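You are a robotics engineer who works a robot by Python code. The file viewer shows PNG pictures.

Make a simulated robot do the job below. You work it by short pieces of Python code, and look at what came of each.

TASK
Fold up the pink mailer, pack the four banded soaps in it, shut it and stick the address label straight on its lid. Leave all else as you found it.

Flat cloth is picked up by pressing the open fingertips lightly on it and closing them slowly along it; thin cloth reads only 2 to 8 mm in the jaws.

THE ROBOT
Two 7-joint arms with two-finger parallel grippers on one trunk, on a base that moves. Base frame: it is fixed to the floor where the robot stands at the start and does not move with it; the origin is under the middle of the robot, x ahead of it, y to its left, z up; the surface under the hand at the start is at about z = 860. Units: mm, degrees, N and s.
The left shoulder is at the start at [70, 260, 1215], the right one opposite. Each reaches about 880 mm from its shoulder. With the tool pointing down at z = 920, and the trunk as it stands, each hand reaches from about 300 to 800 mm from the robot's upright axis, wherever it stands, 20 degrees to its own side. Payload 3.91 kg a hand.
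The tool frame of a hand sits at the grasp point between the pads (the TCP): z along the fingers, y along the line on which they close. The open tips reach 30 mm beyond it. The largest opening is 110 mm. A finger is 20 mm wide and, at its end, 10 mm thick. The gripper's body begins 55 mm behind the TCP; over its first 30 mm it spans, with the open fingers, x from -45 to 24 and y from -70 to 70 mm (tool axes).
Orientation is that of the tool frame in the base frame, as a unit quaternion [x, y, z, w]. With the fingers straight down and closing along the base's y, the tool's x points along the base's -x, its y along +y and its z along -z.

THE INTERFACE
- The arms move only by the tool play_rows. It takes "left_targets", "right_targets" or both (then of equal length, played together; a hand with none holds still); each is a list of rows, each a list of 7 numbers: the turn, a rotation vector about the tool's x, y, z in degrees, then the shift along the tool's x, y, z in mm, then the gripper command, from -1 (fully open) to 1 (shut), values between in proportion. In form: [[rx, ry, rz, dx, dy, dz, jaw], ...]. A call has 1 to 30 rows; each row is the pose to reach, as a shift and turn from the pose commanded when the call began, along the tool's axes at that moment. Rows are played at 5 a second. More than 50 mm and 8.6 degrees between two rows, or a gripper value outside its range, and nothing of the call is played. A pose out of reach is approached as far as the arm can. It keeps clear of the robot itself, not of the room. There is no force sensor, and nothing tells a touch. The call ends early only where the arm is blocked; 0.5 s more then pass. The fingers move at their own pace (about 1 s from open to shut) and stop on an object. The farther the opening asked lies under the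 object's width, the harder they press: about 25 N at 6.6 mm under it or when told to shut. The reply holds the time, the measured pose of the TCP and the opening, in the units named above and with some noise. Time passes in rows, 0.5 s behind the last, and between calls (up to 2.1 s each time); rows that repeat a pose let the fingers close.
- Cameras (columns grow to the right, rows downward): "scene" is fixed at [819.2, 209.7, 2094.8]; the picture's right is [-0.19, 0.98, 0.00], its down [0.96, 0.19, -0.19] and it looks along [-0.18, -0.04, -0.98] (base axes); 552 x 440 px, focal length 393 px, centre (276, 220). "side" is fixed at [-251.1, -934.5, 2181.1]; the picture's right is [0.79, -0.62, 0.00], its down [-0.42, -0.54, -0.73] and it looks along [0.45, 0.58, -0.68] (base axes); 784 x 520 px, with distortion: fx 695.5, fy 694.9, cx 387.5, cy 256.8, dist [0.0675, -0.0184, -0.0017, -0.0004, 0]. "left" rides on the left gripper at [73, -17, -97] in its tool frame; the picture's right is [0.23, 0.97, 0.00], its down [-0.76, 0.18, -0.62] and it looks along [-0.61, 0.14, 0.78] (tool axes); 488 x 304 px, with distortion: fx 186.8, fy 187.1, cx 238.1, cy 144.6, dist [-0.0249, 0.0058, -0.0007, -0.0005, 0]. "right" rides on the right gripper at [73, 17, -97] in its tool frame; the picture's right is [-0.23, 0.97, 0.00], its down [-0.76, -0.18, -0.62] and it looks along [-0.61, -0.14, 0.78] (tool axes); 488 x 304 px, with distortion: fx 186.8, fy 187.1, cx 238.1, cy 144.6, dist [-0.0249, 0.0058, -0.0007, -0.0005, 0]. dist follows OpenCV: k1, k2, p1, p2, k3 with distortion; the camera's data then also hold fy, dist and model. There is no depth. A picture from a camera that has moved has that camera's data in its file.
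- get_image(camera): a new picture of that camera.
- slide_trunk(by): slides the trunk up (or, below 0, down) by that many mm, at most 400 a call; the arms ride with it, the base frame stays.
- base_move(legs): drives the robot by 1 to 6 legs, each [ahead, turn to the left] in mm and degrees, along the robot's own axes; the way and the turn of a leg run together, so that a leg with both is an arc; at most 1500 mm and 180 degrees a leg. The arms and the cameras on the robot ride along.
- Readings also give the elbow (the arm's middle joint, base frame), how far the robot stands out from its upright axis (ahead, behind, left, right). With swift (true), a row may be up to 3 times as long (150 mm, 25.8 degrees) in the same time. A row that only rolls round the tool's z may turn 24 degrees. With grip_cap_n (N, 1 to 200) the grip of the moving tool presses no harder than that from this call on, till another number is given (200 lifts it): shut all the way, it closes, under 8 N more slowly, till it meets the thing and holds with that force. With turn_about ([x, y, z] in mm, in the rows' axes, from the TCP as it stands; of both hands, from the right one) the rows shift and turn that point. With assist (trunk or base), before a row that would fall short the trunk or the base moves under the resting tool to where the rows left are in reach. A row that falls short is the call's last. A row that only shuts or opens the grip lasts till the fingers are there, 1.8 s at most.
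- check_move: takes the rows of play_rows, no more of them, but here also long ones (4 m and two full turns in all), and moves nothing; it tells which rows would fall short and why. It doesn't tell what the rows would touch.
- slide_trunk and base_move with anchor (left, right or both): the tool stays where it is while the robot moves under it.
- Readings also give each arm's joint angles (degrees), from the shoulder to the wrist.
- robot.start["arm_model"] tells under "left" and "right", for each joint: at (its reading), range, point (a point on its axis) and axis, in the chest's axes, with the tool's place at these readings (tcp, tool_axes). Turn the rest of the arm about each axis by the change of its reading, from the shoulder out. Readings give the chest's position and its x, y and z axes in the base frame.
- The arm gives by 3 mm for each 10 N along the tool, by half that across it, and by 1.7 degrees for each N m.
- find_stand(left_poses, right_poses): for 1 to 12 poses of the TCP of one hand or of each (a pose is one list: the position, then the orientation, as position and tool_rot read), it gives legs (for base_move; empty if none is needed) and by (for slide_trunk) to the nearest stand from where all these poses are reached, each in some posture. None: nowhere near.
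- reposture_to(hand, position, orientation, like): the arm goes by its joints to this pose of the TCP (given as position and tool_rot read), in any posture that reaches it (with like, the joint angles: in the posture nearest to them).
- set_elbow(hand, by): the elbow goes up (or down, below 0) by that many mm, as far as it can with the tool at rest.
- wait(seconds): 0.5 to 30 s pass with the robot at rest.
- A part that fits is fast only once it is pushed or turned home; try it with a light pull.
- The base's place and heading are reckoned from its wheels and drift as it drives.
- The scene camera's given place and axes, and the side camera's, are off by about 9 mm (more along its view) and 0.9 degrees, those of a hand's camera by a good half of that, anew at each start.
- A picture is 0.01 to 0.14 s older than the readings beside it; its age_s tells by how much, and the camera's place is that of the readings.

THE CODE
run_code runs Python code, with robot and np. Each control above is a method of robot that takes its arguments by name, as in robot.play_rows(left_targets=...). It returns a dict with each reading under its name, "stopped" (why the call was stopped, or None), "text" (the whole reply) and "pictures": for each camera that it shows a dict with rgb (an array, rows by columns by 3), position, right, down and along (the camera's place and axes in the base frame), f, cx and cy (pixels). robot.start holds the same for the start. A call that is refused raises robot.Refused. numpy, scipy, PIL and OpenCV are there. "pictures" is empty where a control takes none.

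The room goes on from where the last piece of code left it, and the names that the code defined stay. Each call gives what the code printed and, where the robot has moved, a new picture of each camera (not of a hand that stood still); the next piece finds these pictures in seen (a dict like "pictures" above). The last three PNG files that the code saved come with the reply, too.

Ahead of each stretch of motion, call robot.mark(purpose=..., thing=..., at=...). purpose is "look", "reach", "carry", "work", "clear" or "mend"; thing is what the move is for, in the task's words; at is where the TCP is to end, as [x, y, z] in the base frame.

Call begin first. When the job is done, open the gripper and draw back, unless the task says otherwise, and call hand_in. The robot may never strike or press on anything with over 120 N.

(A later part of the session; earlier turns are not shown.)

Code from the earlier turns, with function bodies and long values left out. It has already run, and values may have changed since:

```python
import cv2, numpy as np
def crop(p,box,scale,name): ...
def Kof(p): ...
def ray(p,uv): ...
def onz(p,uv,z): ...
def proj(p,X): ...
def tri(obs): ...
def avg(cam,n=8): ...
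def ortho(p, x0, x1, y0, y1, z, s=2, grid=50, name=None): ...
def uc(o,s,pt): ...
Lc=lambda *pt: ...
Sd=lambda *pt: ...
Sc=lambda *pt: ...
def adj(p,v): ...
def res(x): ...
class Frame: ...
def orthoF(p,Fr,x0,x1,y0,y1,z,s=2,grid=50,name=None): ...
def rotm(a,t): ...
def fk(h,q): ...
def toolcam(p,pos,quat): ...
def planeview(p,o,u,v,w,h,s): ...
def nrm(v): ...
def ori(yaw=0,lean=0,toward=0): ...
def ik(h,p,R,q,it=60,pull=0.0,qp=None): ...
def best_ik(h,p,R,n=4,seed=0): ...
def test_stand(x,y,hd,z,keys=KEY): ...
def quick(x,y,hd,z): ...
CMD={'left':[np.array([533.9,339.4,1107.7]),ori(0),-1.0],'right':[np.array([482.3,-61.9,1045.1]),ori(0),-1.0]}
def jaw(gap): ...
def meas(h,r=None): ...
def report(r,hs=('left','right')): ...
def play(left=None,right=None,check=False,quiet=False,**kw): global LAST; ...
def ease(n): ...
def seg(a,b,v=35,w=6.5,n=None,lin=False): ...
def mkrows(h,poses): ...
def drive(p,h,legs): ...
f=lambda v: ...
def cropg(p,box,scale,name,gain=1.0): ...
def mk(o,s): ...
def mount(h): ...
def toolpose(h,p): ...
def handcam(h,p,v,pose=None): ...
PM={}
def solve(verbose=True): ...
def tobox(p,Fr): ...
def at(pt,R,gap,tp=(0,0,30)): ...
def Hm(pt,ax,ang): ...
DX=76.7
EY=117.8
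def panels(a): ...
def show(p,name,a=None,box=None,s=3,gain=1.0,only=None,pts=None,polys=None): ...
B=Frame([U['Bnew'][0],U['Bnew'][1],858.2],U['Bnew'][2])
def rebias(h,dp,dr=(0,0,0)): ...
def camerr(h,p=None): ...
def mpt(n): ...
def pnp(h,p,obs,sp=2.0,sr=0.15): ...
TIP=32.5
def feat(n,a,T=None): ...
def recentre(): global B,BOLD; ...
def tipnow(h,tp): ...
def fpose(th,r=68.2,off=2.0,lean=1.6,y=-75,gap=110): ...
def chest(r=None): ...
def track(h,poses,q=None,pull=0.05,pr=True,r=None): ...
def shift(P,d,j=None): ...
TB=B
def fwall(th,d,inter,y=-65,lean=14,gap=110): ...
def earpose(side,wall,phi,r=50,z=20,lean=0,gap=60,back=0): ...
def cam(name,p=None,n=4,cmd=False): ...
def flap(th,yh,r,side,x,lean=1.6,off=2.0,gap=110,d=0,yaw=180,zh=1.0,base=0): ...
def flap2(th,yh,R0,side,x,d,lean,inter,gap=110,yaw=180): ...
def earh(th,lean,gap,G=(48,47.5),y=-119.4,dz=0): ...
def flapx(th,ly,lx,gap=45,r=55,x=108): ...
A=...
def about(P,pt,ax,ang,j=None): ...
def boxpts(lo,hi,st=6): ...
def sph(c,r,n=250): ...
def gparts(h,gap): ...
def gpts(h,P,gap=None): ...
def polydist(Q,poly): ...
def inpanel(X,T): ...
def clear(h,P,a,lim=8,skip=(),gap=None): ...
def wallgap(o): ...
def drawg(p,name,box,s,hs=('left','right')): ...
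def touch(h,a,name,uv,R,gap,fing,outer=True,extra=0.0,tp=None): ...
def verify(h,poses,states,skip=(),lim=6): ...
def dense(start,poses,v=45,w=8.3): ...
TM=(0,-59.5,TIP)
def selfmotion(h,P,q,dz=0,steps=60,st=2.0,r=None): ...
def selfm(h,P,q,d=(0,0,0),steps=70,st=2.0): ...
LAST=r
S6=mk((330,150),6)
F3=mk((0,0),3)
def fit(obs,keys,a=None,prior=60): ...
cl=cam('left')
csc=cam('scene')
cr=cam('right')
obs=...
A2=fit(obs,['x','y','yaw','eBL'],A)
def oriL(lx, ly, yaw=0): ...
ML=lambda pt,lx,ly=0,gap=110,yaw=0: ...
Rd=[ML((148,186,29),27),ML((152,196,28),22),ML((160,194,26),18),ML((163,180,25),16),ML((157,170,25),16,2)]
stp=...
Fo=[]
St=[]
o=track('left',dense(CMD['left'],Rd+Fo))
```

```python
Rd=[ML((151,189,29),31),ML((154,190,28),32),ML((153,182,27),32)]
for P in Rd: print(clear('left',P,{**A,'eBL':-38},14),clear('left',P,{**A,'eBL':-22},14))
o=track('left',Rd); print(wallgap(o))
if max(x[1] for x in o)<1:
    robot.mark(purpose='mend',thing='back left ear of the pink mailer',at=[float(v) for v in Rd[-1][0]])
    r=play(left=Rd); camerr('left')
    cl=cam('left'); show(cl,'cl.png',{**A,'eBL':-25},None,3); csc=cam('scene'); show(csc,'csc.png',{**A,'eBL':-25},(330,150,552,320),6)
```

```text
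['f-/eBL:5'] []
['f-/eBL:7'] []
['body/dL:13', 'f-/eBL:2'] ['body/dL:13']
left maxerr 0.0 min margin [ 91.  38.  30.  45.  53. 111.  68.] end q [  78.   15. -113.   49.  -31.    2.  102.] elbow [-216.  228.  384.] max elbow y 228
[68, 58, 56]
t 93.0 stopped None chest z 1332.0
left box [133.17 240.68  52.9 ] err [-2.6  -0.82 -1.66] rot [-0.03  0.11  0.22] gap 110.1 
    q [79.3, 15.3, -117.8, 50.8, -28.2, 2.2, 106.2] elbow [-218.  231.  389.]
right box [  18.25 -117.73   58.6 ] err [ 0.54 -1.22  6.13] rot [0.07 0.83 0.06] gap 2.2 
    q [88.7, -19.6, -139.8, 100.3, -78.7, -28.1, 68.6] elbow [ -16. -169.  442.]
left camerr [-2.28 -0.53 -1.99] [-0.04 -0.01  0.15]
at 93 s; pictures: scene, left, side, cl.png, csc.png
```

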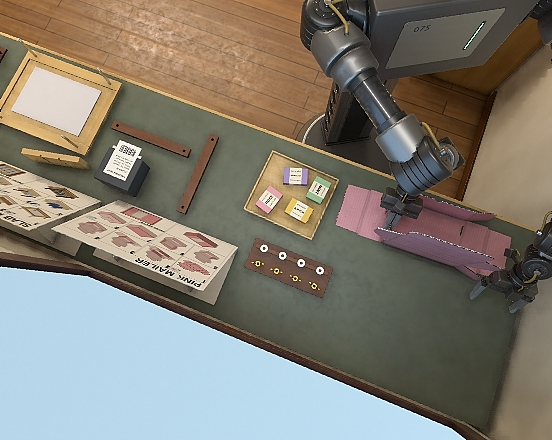

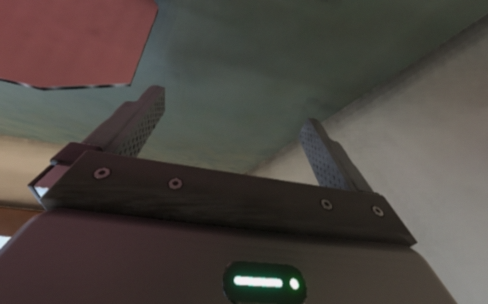

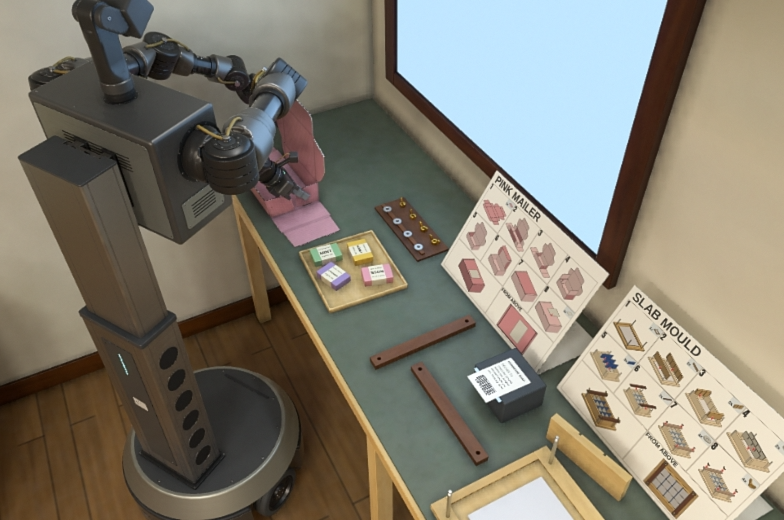

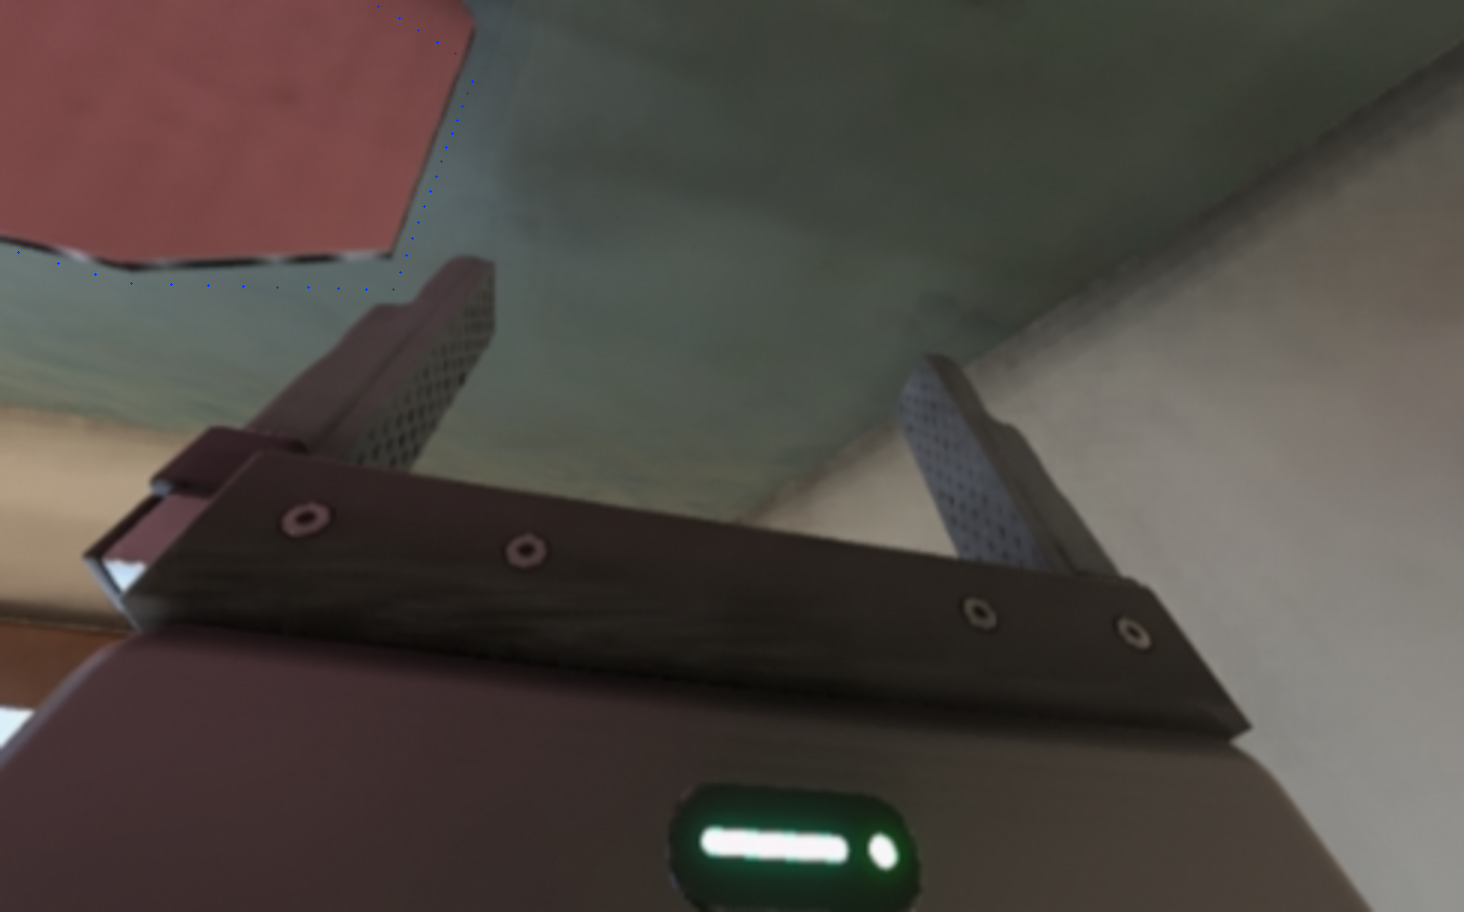

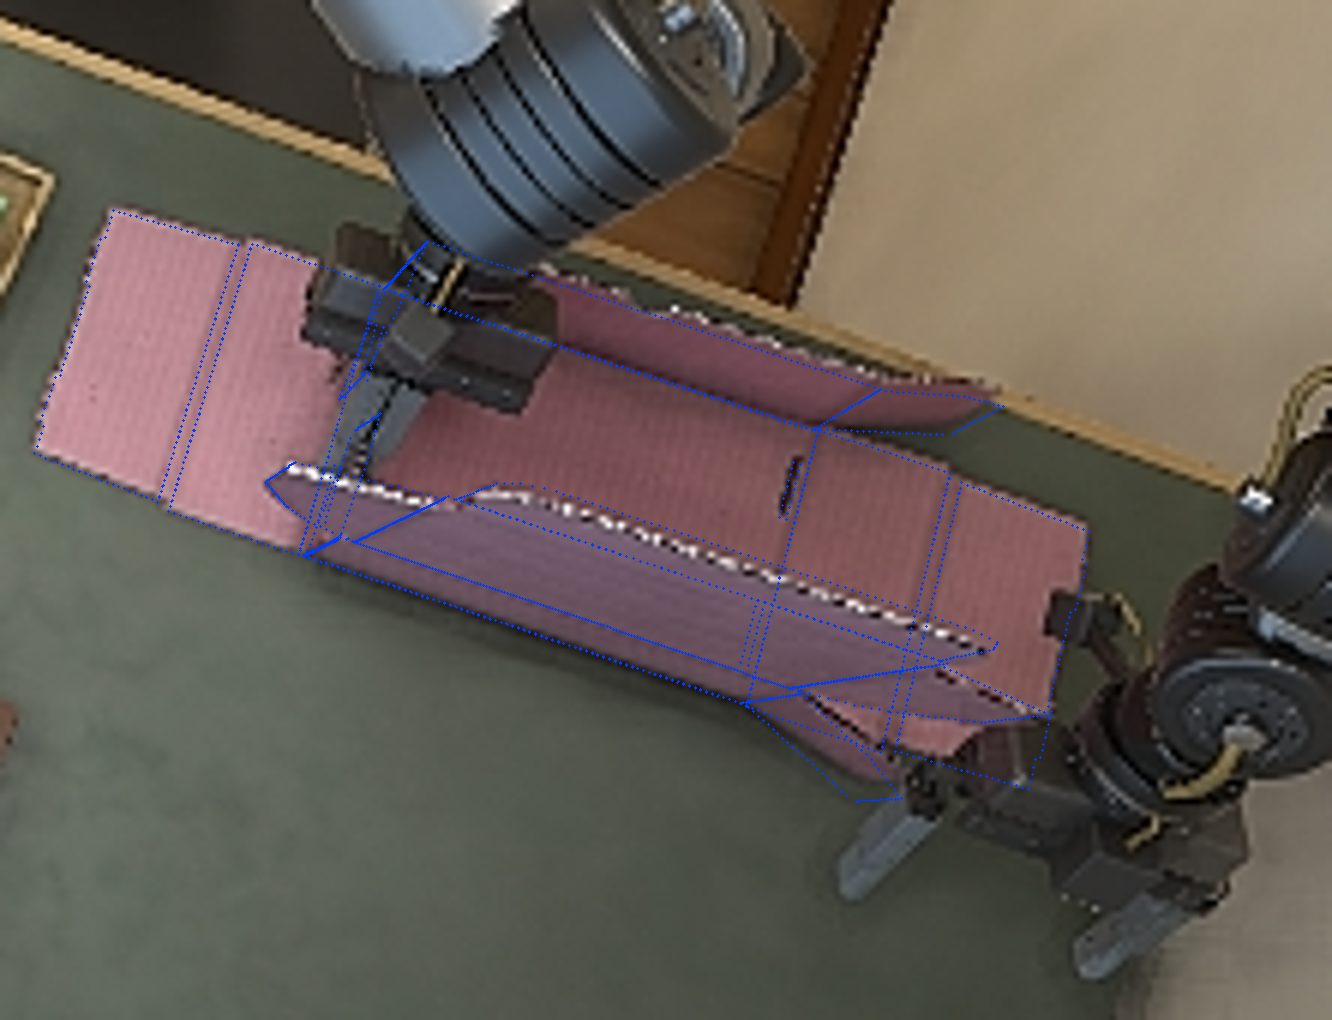

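```python
A['eBL']=-17
stp=[(-12,30,2,66),(3,29,3,63),(18,28,3,62),(35,27,2,60),(52,25,1,58),(69,23,0,56),(86,21,0,54),(104,20,0,52),(120,19,0,52),(135,19,0,52),(148,19,0,52),(159,19,0,52),(166,19,0,52)]
Fo=[];St=[]
for th,lx,ly,rr in stp:
    a={**A,'eBL':th}; P=touch('left',a,'eBL',(DX+27,EY+rr),oriL(lx,ly),110,'f-'); Fo.append(P); St.append(a)
    print(th,np.round(B.l(P[0]+P[1]@TM)),clear('left',P,a,12))
pre=[ML((138,181,28),31,1)]
print(clear('left',pre[0],A,12))
o=track('left',pre+Fo); print(wallgap(o))
robot.mark(purpose='work',thing='back left ear of the pink mailer',at=[float(v) for v in Fo[-1][0]])
r=play(left=pre+Fo[:4]); camerr('left')
cl=cam('left'); show(cl,'cl.png',St[3],None,3); cr=cam('right'); show(cr,'cr.png',St[3],None,3)
```

```text
-12 [123. 176.  27.] ['body/dL:10', 'f-/eBL:1', 'c-/dL:3']
3 [106. 182.  28.] ['f-/eBL:0']
18 [ 87. 186.  28.] ['f-/eBL:0']
35 [ 65. 183.  28.] ['f-/eBL:0']
52 [ 46. 172.  28.] ['f-/eBL:0']
69 [ 31. 155.  29.] ['f-/eBL:0']
86 [ 24. 134.  29.] ['f-/eBL:0']
104 [ 24. 116.  29.] ['f-/eBL:0']
120 [ 27. 101.  29.] ['f-/eBL:0']
135 [32. 89. 29.] ['f-/eBL:0']
148 [39. 80. 28.] ['f-/eBL:0']
159 [47. 74. 28.] ['f-/eBL:0']
166 [53. 70. 28.] ['f-/eBL:0']
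['f-/eBL:9', 'c-/dL:9']
left maxerr 0.0 min margin [91. 40. 31. 52. 29. 97. 55.] end q [  77.   19. -101.   79.  -55.  -18.  117.] elbow [-234.  248.  385.] max elbow y 296
[4, 42, 51]
t 95.1 stopped None chest z 1334.5
left box [ 50.2  241.17  53.2 ] err [-0.54 -2.27 -1.8 ] rot [-0.08 -0.05  0.41] gap 109.5 
    q [82.2, 27.0, -118.0, 72.3, -31.7, -4.7, 109.6] elbow [-266.  286.  414.]
right box [  18.37 -116.5    57.2 ] err [0.66 0.01 4.73] rot [0.07 0.83 0.06] gap 2.2 
    q [88.4, -19.7, -140.1, 99.8, -78.6, -28.4, 68.3] elbow [ -16. -169.  442.]
left camerr [-1.77 -1.29 -3.05] [-0.24 -0.05  0.39]
at 95 s; pictures: scene, left, side, cl.png, cr.png
```

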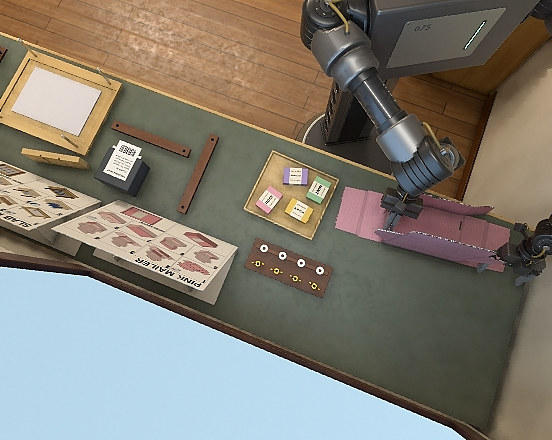

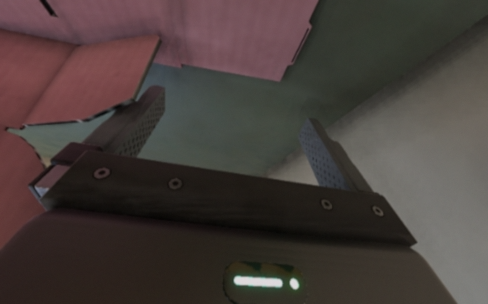

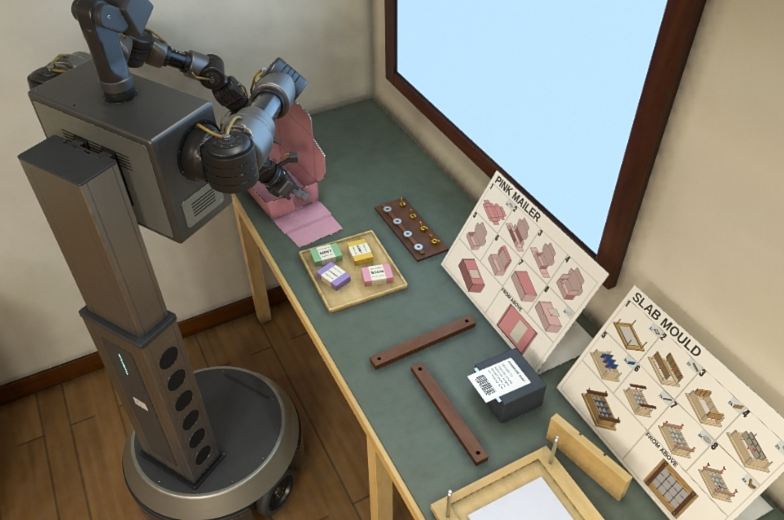

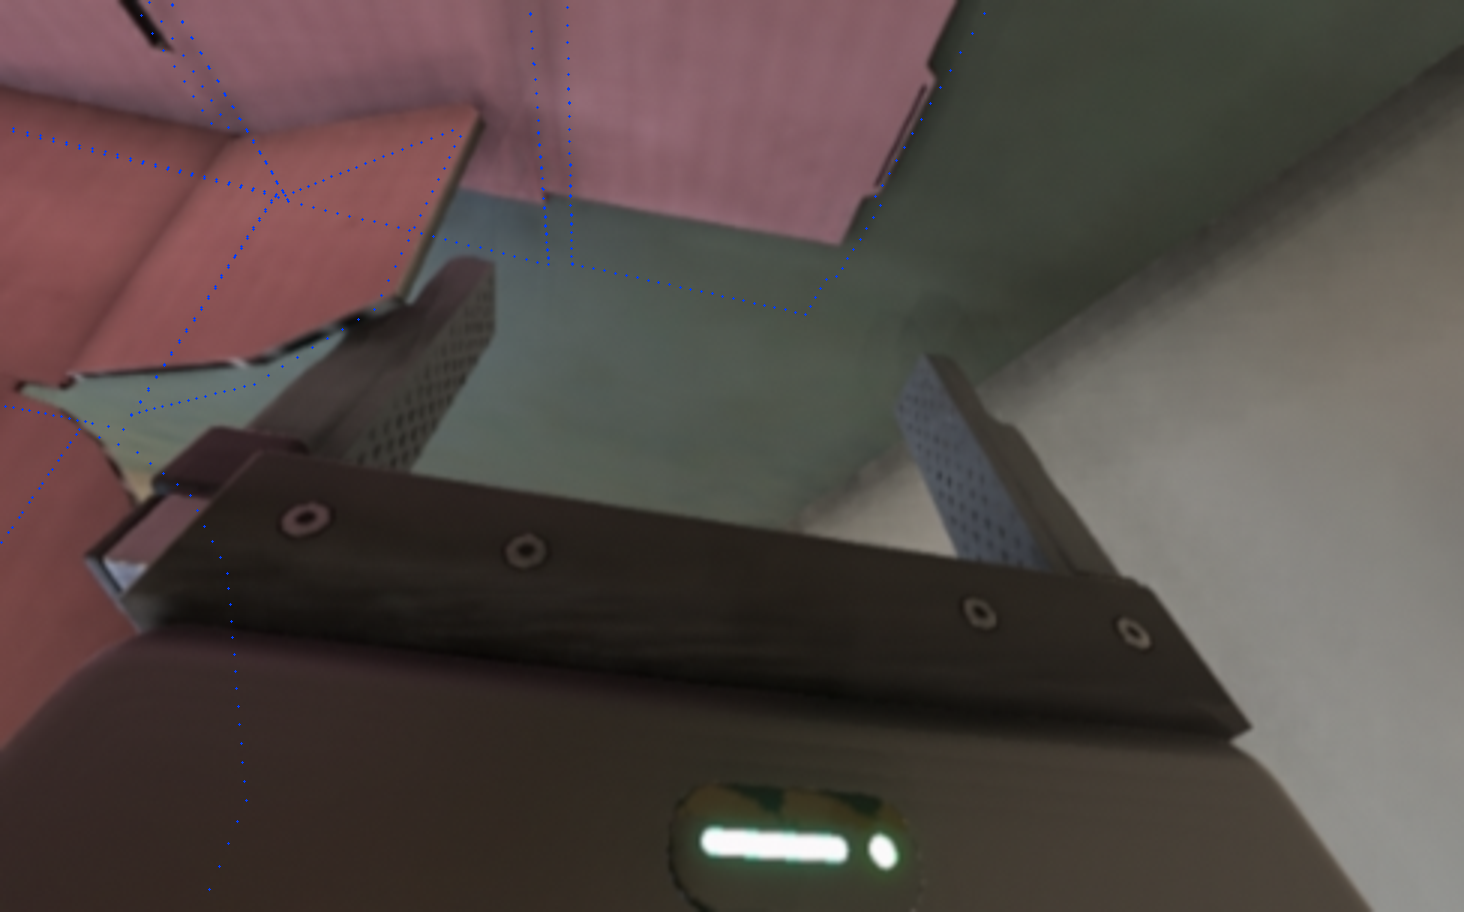

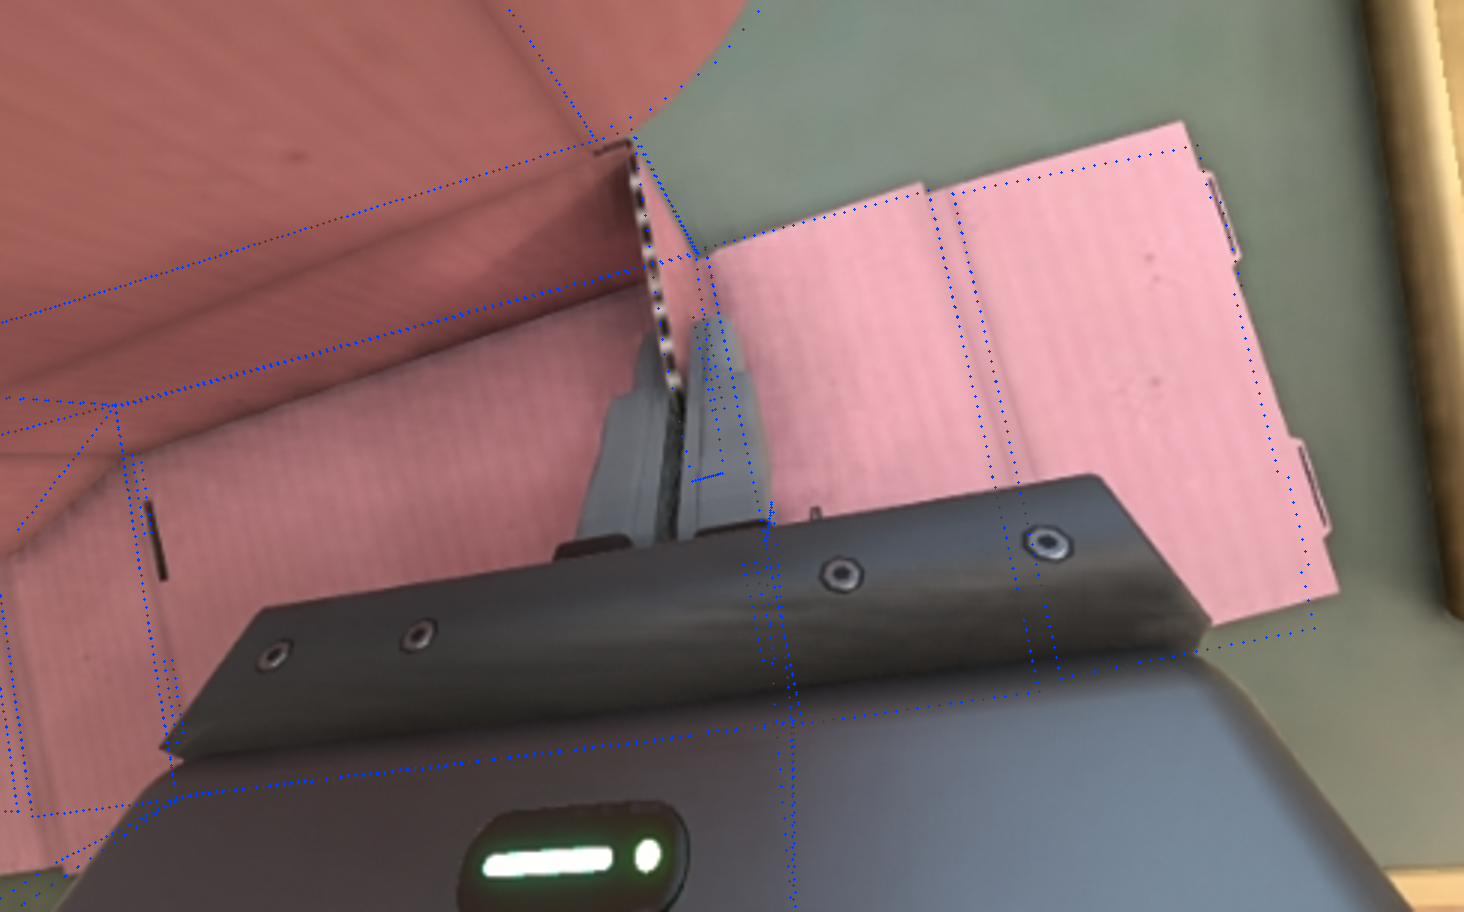

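```python
obs=[(cl,{('eBL',142,163):F3(270,358),('eBL',81,188):F3(472,108),('eBL',129.4,190):F3(402,297),('iL',70.8,267.8):F3(842,245),('back',78,EY):F3(232,135)}),
     (cr,{('iR',70.8,-267.8):F3(1183,121),('iR',-70.8,-267.8):F3(1339,592),('oR',77.3,-191.8):F3(922,182),('base',56,114.2):F3(148,502),('base',25,114.2):F3(164,580)})]
A2=fit(obs,['x','y','yaw','eBL'],A)
A.update(A2); A['eBR']+=A['yaw']; recentre()
print(B.l(CMD['left'][0]+CMD['left'][1]@TM), TB.l(B.w([0,0,0])), B.ang-TB.ang, clear('left',CMD['left'],A,12))
stp=[(32,27,2,60),(48,25,1,58),(64,23,0,56),(80,21,0,54),(96,20,0,53)]
Fo=[];St=[]
for th,lx,ly,rr in stp:
    a={**A,'eBL':th}; P=touch('left',a,'eBL',(DX+25,EY+rr),oriL(lx,ly,-3),110,'f-'); Fo.append(P); St.append(a)
    print(th,np.round(B.l(P[0]+P[1]@TM)),clear('left',P,a,12))
o=track('left',Fo); print(wallgap(o),[round(TB.l(B.w(x[2][3]))[1]) for x in o], TB.l(LAST['left_elbow']))
```

```text
{'x': -10.3, 'y': -4.6, 'yaw': 4.0, 'eBL': 19.9} res [-6.5  0.   4.4  1.5  1.5 -0.5  0.8 -0.1  2.2  0.8  1.2 -0.6  1.1  0.2 -0.   0.2 -1.1 -0.8 -0.9 -0.8]
[ 88.56 181.91  28.14] [-76.54  10.84   0.  ] 5.981913876675405 ['f-/eBL:2']
32 [ 70. 184.  26.] ['f-/eBL:0']
48 [ 51. 175.  26.] ['f-/eBL:0']
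64 [ 36. 160.  27.] ['f-/eBL:1']
80 [ 26. 141.  27.] ['f-/eBL:0']
96 [ 23. 124.  27.] ['f-/eBL:0']
left maxerr 0.0 min margin [88. 52. 31. 55. 36. 96. 53.] end q [  81.   29. -110.   89.  -48.  -19.  119.] elbow [-244.  315.  410.] max elbow y 326
[-4, 49, 65] [304, 309, 308, 304, 298] [-342.43  292.15  413.9 ]
at 95 s; pictures: none, as the robot has not moved
```

```python
stp=[(32,23,1,60,-7),(48,20,0,58,-12),(64,17,0,56,-15),(80,16,0,54,-15),(96,16,0,53,-15)]
Fo=[];St=[]
for th,lx,ly,rr,yw in stp:
    a={**A,'eBL':th}; P=touch('left',a,'eBL',(DX+25,EY+rr),oriL(lx,ly,yw),110,'f-'); Fo.append(P); St.append(a)
    print(th,np.round(B.l(P[0]+P[1]@TM)),clear('left',P,a,12))
o=track('left',Fo); g=wallgap(o); print(g,[round(TB.l(B.w(x[2][3]))[1]) for x in o])
if min(g)>8:
    r=play(left=dense(CMD['left'],Fo)); camerr('left')
    cl=cam('left'); show(cl,'cl.png',St[-1],None,3); cr=cam('right'); show(cr,'cr.png',St[-1],None,3)
```

```text
32 [ 68. 183.  26.] ['f-/eBL:0']
48 [ 49. 173.  26.] ['f-/eBL:0']
64 [ 34. 158.  27.] ['f-/eBL:0']
80 [ 26. 141.  27.] ['f-/eBL:0']
96 [ 23. 126.  27.] ['f-/eBL:0']
left maxerr 0.0 min margin [ 85.  47.  29.  61.  33. 103.  64.] end q [  83.   24. -113.   83.  -51.  -12.  108.] elbow [-221.  296.  423.] max elbow y 308
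[12, 58, 68] [293, 291, 287, 285, 282]
t 96.5 stopped None chest z 1329.7
left box [ 26.72 184.31  60.5 ] err [-2.01  1.05 -1.65] rot [-0.79  0.02  0.07] gap 109.6 
    q [89.1, 22.6, -123.6, 85.6, -43.1, -7.9, 113.7] elbow [-215.  295.  448.]
right box [  20.87 -115.57   58.9 ] err [ 0.71 -2.03  6.43] rot [-0.04  0.68 -0.49] gap 2.2 
    q [89.1, -19.6, -139.6, 100.6, -79.1, -27.6, 69.0] elbow [ -17. -162.  441.]
left camerr [-3.01  0.47  0.58] [-0.77 -0.18  0.02]
at 96 s; pictures: scene, left, side, cl.png, cr.png
```

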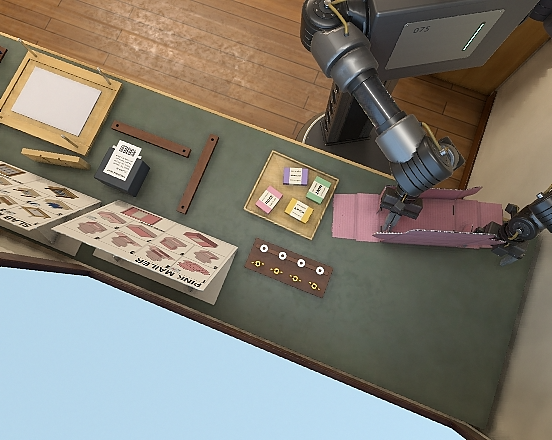

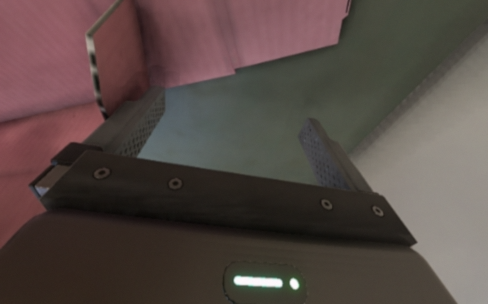

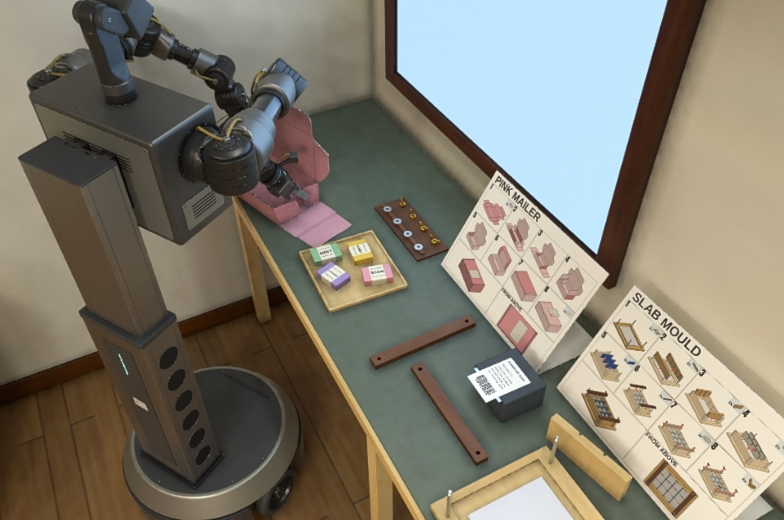

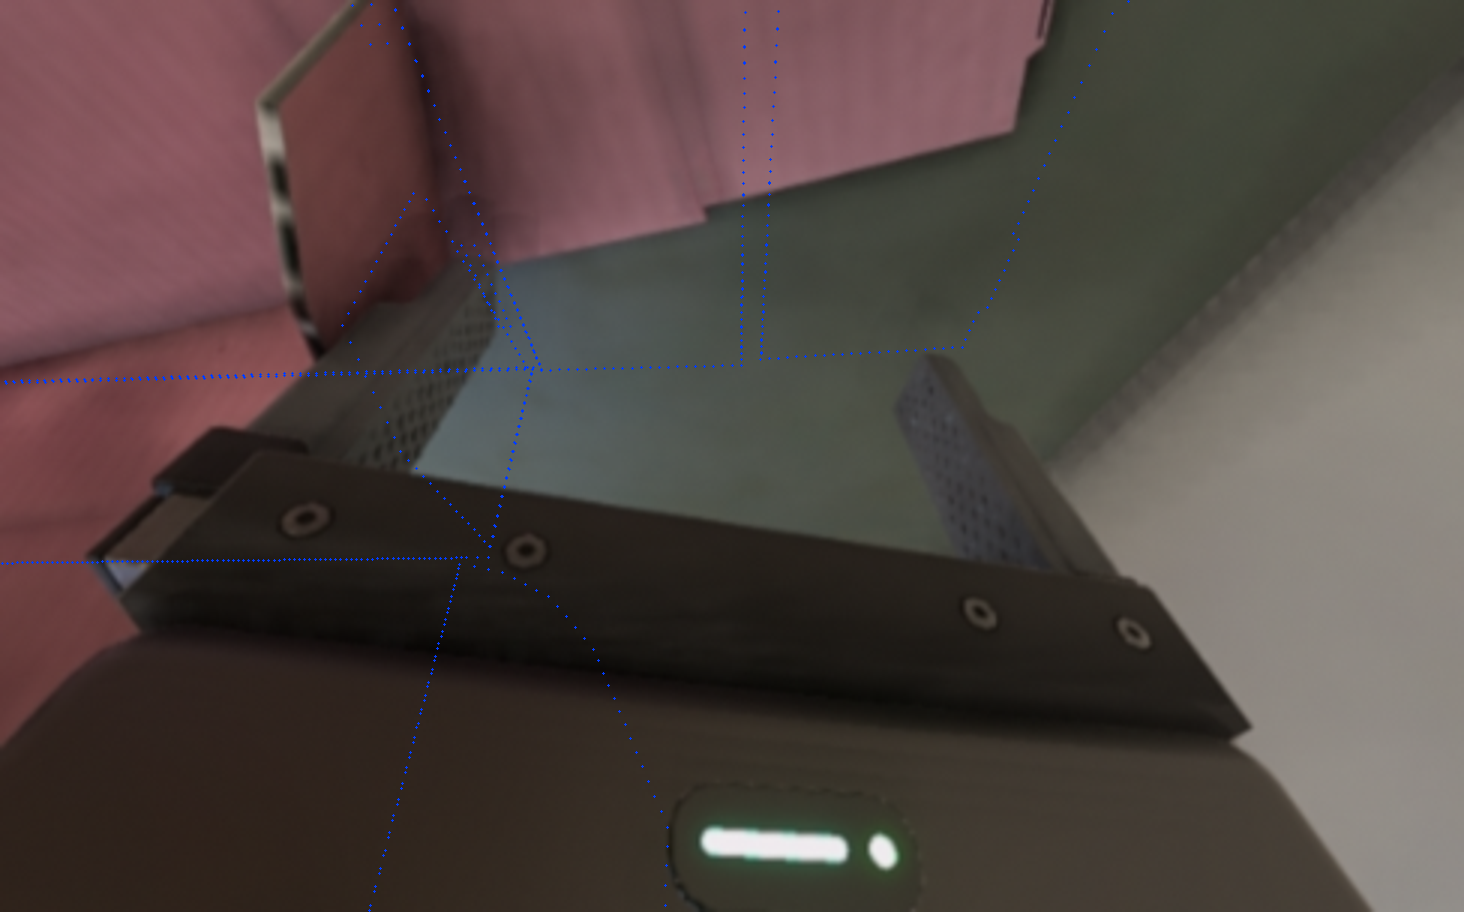

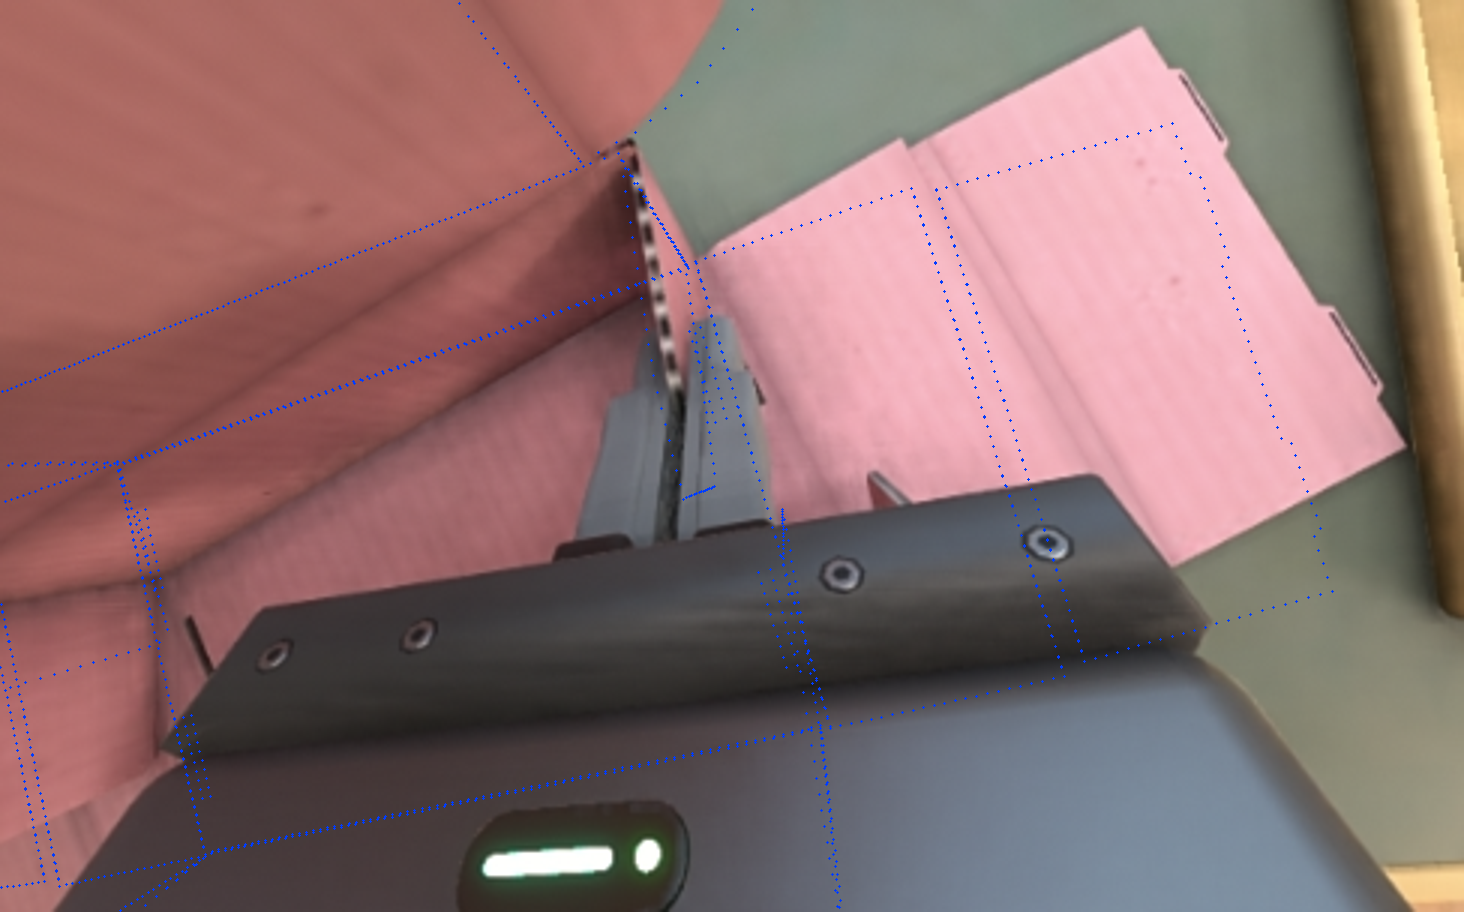

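```python
csc=cam('scene')
obs=[(cl,{('eBL',129.4,190):F3(262,103),('iL',70.8,267.8):F3(1014,130),('oL',77.3,191.8):F3(706,221)}),
     (cr,{('iR',70.8,-267.8):F3(1142,27),('iR',-70.8,-267.8):F3(1406,447),('oR',77.3,-191.8):F3(902,138),('base',56,114.2):F3(189,618)})]
A2=fit(obs,['x','y','yaw','eBL'],{**A,'eBL':85,'yaw':11,'x':-25,'y':-12})
A.update(A2); A['eBR']+=A['yaw']; recentre()
print(B.l(CMD['left'][0]+CMD['left'][1]@TM), TB.l(B.w([0,0,0])), B.ang-TB.ang, clear('left',CMD['left'],A,12),A)
cl=cam('left'); cr=cam('right'); csc=cam('scene')
show(cl,'cl.png',A,None,3); show(cr,'cr.png',A,None,3); show(csc,'csc.png',A,(300,150,552,320),6)
```

```text
{'x': -19.1, 'y': -20.3, 'yaw': 11.1, 'eBL': 68.2} res [ 0.4 -3.1 -1.6  1.9  1.1 -0.1  0.4 -0.7 -0.7 -0.2 -0.2 -0.3 -0.1 -2.8]
[ 69.31 135.29  26.66] [-93.38 -11.37   0.  ] 17.091156679270085 ['body/dL:0', 'motor/dL:0', 'neck/dL:1', 'f-/back:9', 'f-/eBL:0'] {'front': 83.49377584637035, 'back': 89.3, 'lid': 0, 'tuck': 0, 'eFR': 83, 'eFL': -17, 'eBR': 109.07960514046057, 'eBL': 68.23426810974541, 'dR': 0, 'dL': 0, 'oR': 0, 'oL': 0, 'iR': 0, 'iL': 0, 'x': 0, 'y': 0, 'yaw': 0}
at 96 s; pictures: cl.png, cr.png, csc.png
```

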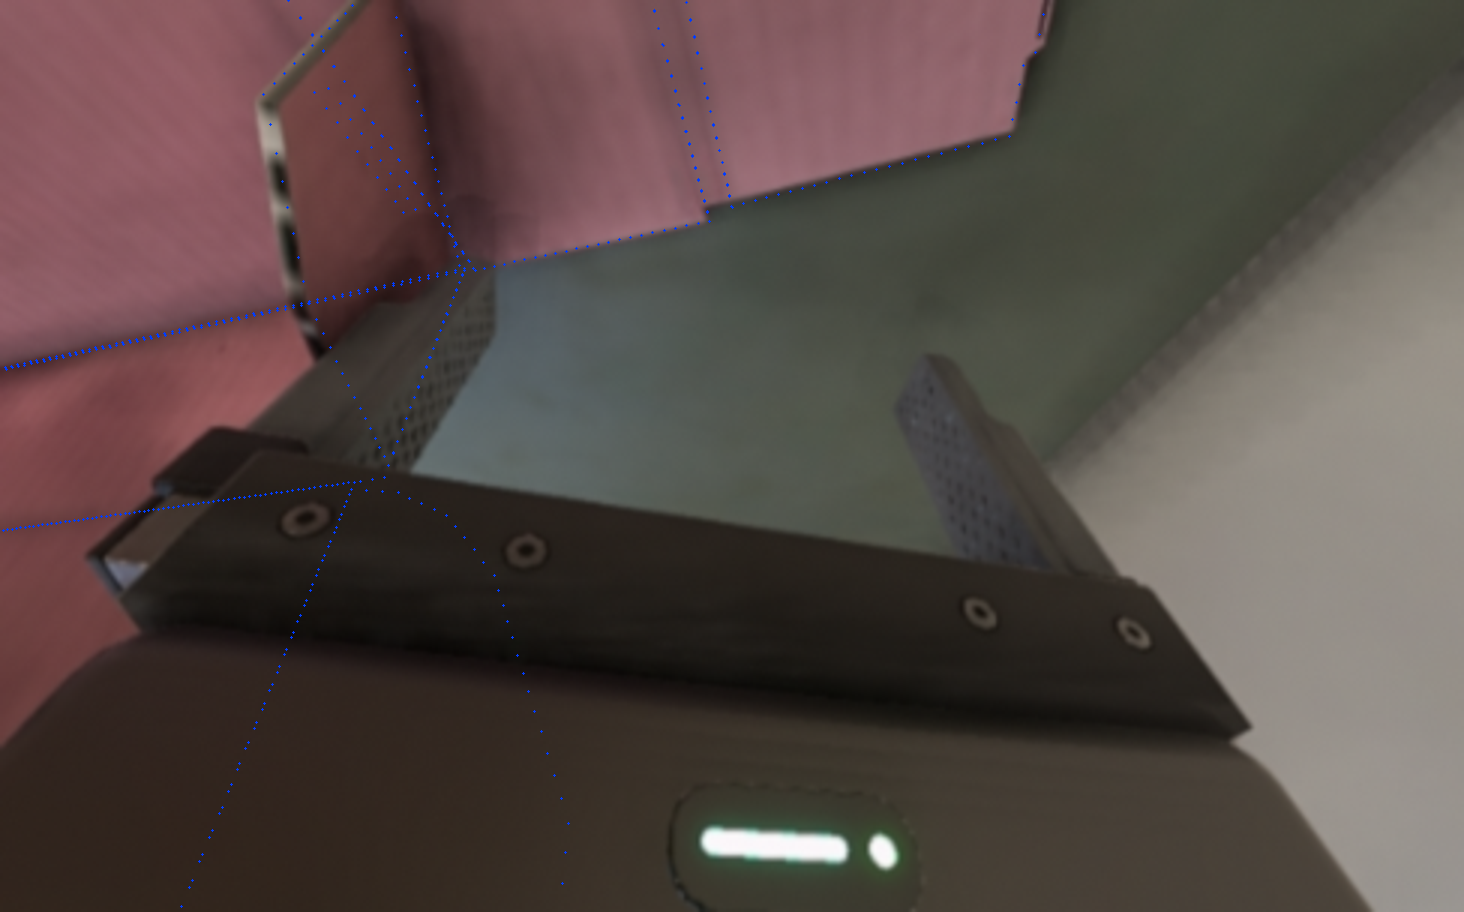

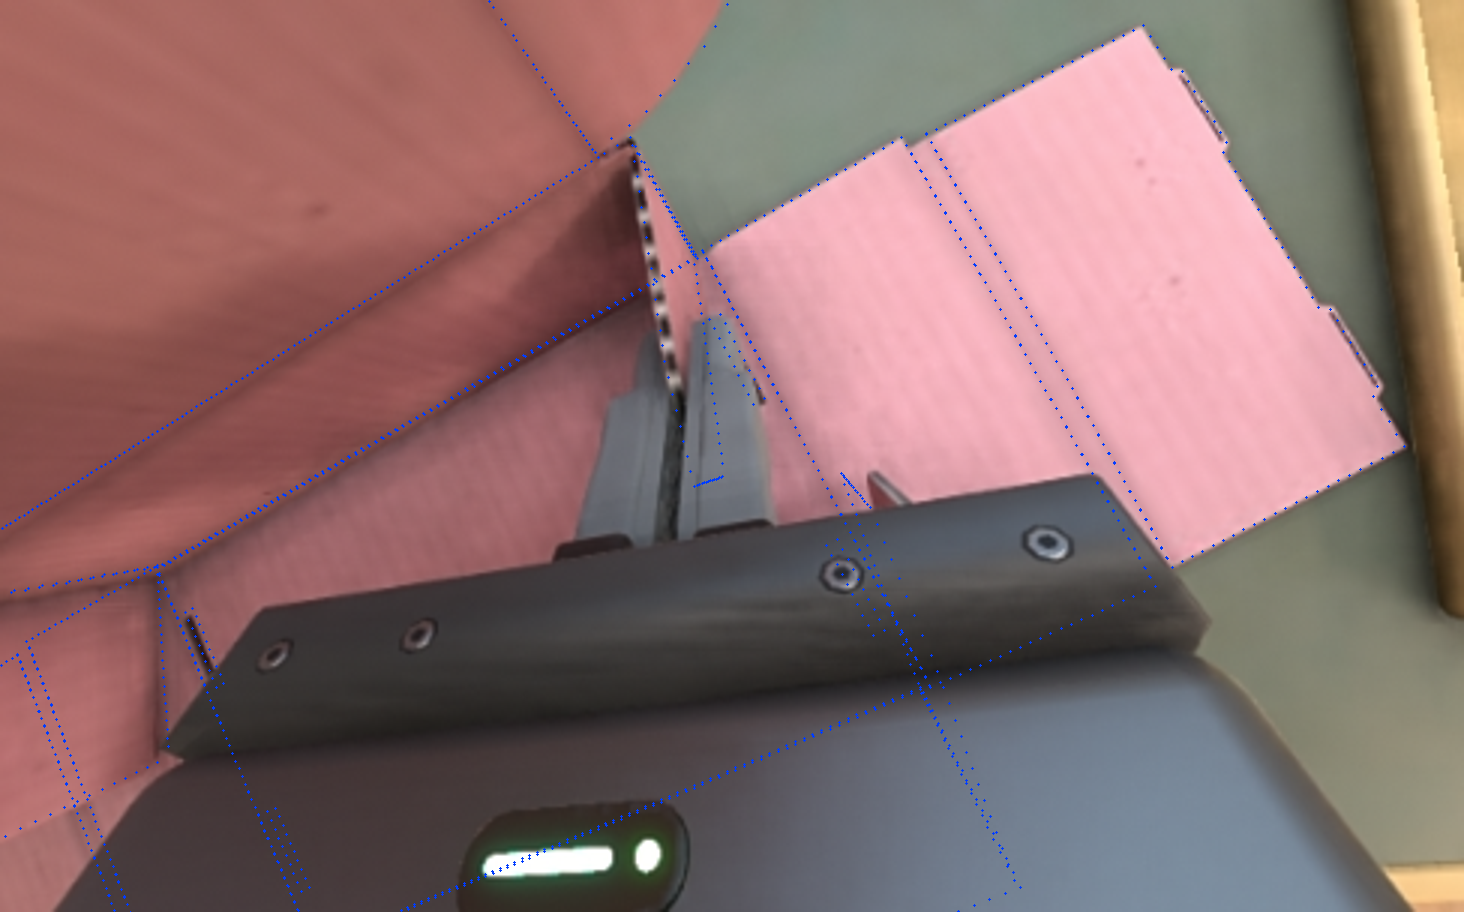

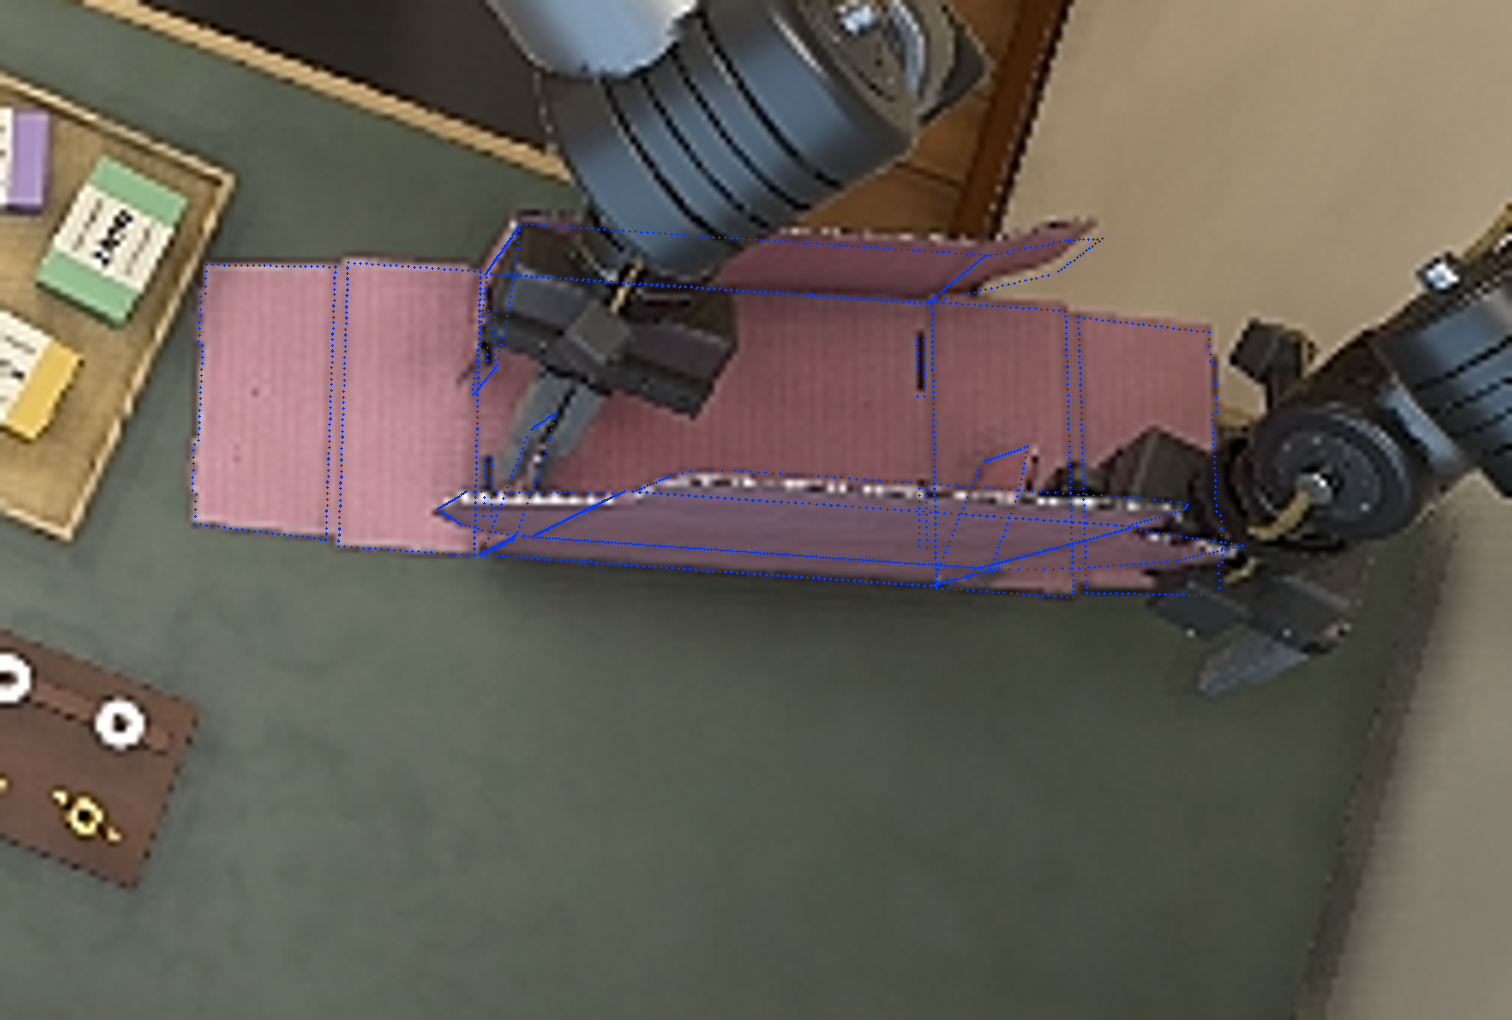

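```python
print(np.round(CMD['left'][1].T@B.R,2))
Out=[ML((66,150,26),21,0,110,-22),ML((62,168,25),25,0,110,-16),ML((60,182,24),26,0,110,-12),ML((54,188,24),25,0,110,-12)]
for P,th in zip(Out,(45,32,28,28)): print(clear('left',P,{**A,'eBL':th},12))
stp=[(45,20,0,62,-14),(62,15,0,60,-16),(80,12,0,58,-16),(98,12,0,56,-14),(115,13,0,54,-10),(131,15,0,53,-5),(146,18,0,52,-2),(158,19,0,52,0),(166,19,0,52,0)]
Fo=[];St=[]
for th,lx,ly,rr,yw in stp:
    a={**A,'eBL':th}; P=touch('left',a,'eBL',(DX+23,EY+rr),oriL(lx,ly,yw),110,'f-'); Fo.append(P); St.append(a)
    print(th,np.round(B.l(P[0]+P[1]@TM)),clear('left',P,a,12))
o=track('left',dense(CMD['left'],Out+Fo)); g=wallgap(o); print(g,[round(TB.l(B.w(x[2][3]))[1]) for x in o], TB.l(LAST['left_elbow']))
def handgap(Pl,Pr):
    from scipy.spatial import cKDTree
    a=gpts('left',Pl); b=gpts('right',Pr); best=(1e9,)
    for k,X in a.items():
        t=cKDTree(X)
        for m,Y in b.items():
            d=t.query(Y)[0].min()
            if d<best[0]: best=(round(d),k,m)
    return best
print([handgap(P,CMD['right']) for P in Fo[-4:]])
```

```text
[[-0.86  0.43 -0.27]
 [ 0.43  0.9   0.07]
 [ 0.27 -0.05 -0.96]]
['motor/dL:0', 'f-/eBL:0']
['f-/eBL:0']
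['f-/eBL:0']
['f-/eBL:0']
45 [ 49. 178.  24.] ['f-/eBL:1']
62 [ 32. 161.  25.] ['f-/eBL:0']
80 [ 22. 142.  25.] ['f-/eBL:0']
98 [ 20. 124.  25.] ['f-/eBL:0']
115 [ 23. 106.  25.] ['f-/eBL:0']
131 [29. 92. 25.] ['f-/eBL:0']
146 [38. 82. 24.] ['f-/eBL:0']
158 [46. 74. 24.] ['f-/eBL:0']
166 [53. 70. 24.] ['f-/eBL:0']
left maxerr 0.0 min margin [82. 46. 26. 46. 21. 84. 27.] end q [  76.   23. -102.   95.  -63.  -30.  145.] elbow [-139.  336.  378.] max elbow y 411
[-21, 80, 107] [291, 312, 323, 326, 316, 307, 297, 291, 285, 281, 278, 273, 269] [-320.91  281.89  448.5 ]
[(106, 'c-', 'body'), (97, 'c-', 'body'), (91, 'c-', 'body'), (89, 'c-', 'body')]
at 96 s; pictures: none, as the robot has not moved
```

```python
MP=lambda pt,lx,ly=0,gap=110,yaw=0: at(pt,oriL(lx,ly,yaw),gap,(0,gap/2+4.5,TIP))
Hop=[ML((65,145,42),19,2,104,-23),ML((58,148,66),22,0,92,-19),ML((54,136,83),25,-2,80,-14),MP((68,198,84),28,-3,74,-9),MP((68,184,80),29,-3,70,-5)]
for P,th in zip(Hop,(45,35,28,28,28)): print(clear('left',P,{**A,'eBL':th},12))
Hd=dense(CMD['left'],Hop)
o=track('left',Hd); g=wallgap(o); print(g,[round(TB.l(B.w(x[2][3]))[1]) for x in o], TB.l(LAST['left_elbow']))
```

```text
['body/dL:8', 'motor/dL:0', 'f-/eBL:0']
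['motor/dL:3', 'f-/eBL:0']
['motor/dL:12']
['f-/dL:11']
['f-/back:8', 'f-/lid:6', 'f-/dL:6']
left maxerr 0.0 min margin [79. 47. 26. 38. 25. 77. 25.] end q [  85.   24. -111.  106.  -59.  -38.  147.] elbow [-134.  347.  432.] max elbow y 372
[5, 118, 134] [291, 300, 297, 287, 281] [-320.91  281.89  448.5 ]
at 96 s; pictures: none, as the robot has not moved
```

```python
Hop[-1]=MP((65,184,80),29,-3,70,-3); Hop[-2]=MP((66,198,84),28,-3,74,-8)
Hd=dense(CMD['left'],Hop)
robot.mark(purpose='mend',thing='back left ear of the pink mailer',at=[float(v) for v in Hd[-1][0]])
r=play(left=Hd); camerr('left')
A['eBL']=28
cl=cam('left'); show(cl,'cl.png',A,None,3); cr=cam('right'); show(cr,'cr.png',A,None,3)
```

```text
t 98.1 stopped None chest z 1326.5
left box [ 43.82 142.83 102.7 ] err [-3.62 -0.35 -2.62] rot [-0.5  -0.05 -0.01] gap 69.8 
    q [90.6, 21.9, -119.2, 107.6, -53.0, -35.9, 153.2] elbow [-126.  336.  459.]
right box [  21.28 -100.8    59.2 ] err [ 0.75 -1.78  6.73] rot [ 0.89  0.77 -0.57] gap 2.7 
    q [89.4, -19.2, -139.3, 101.2, -78.9, -28.1, 69.4] elbow [ -23. -145.  440.]
left camerr [-2.5   0.22 -2.08] [-0.38  0.04 -0.03]
at 98 s; pictures: scene, left, side, cl.png, cr.png
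```

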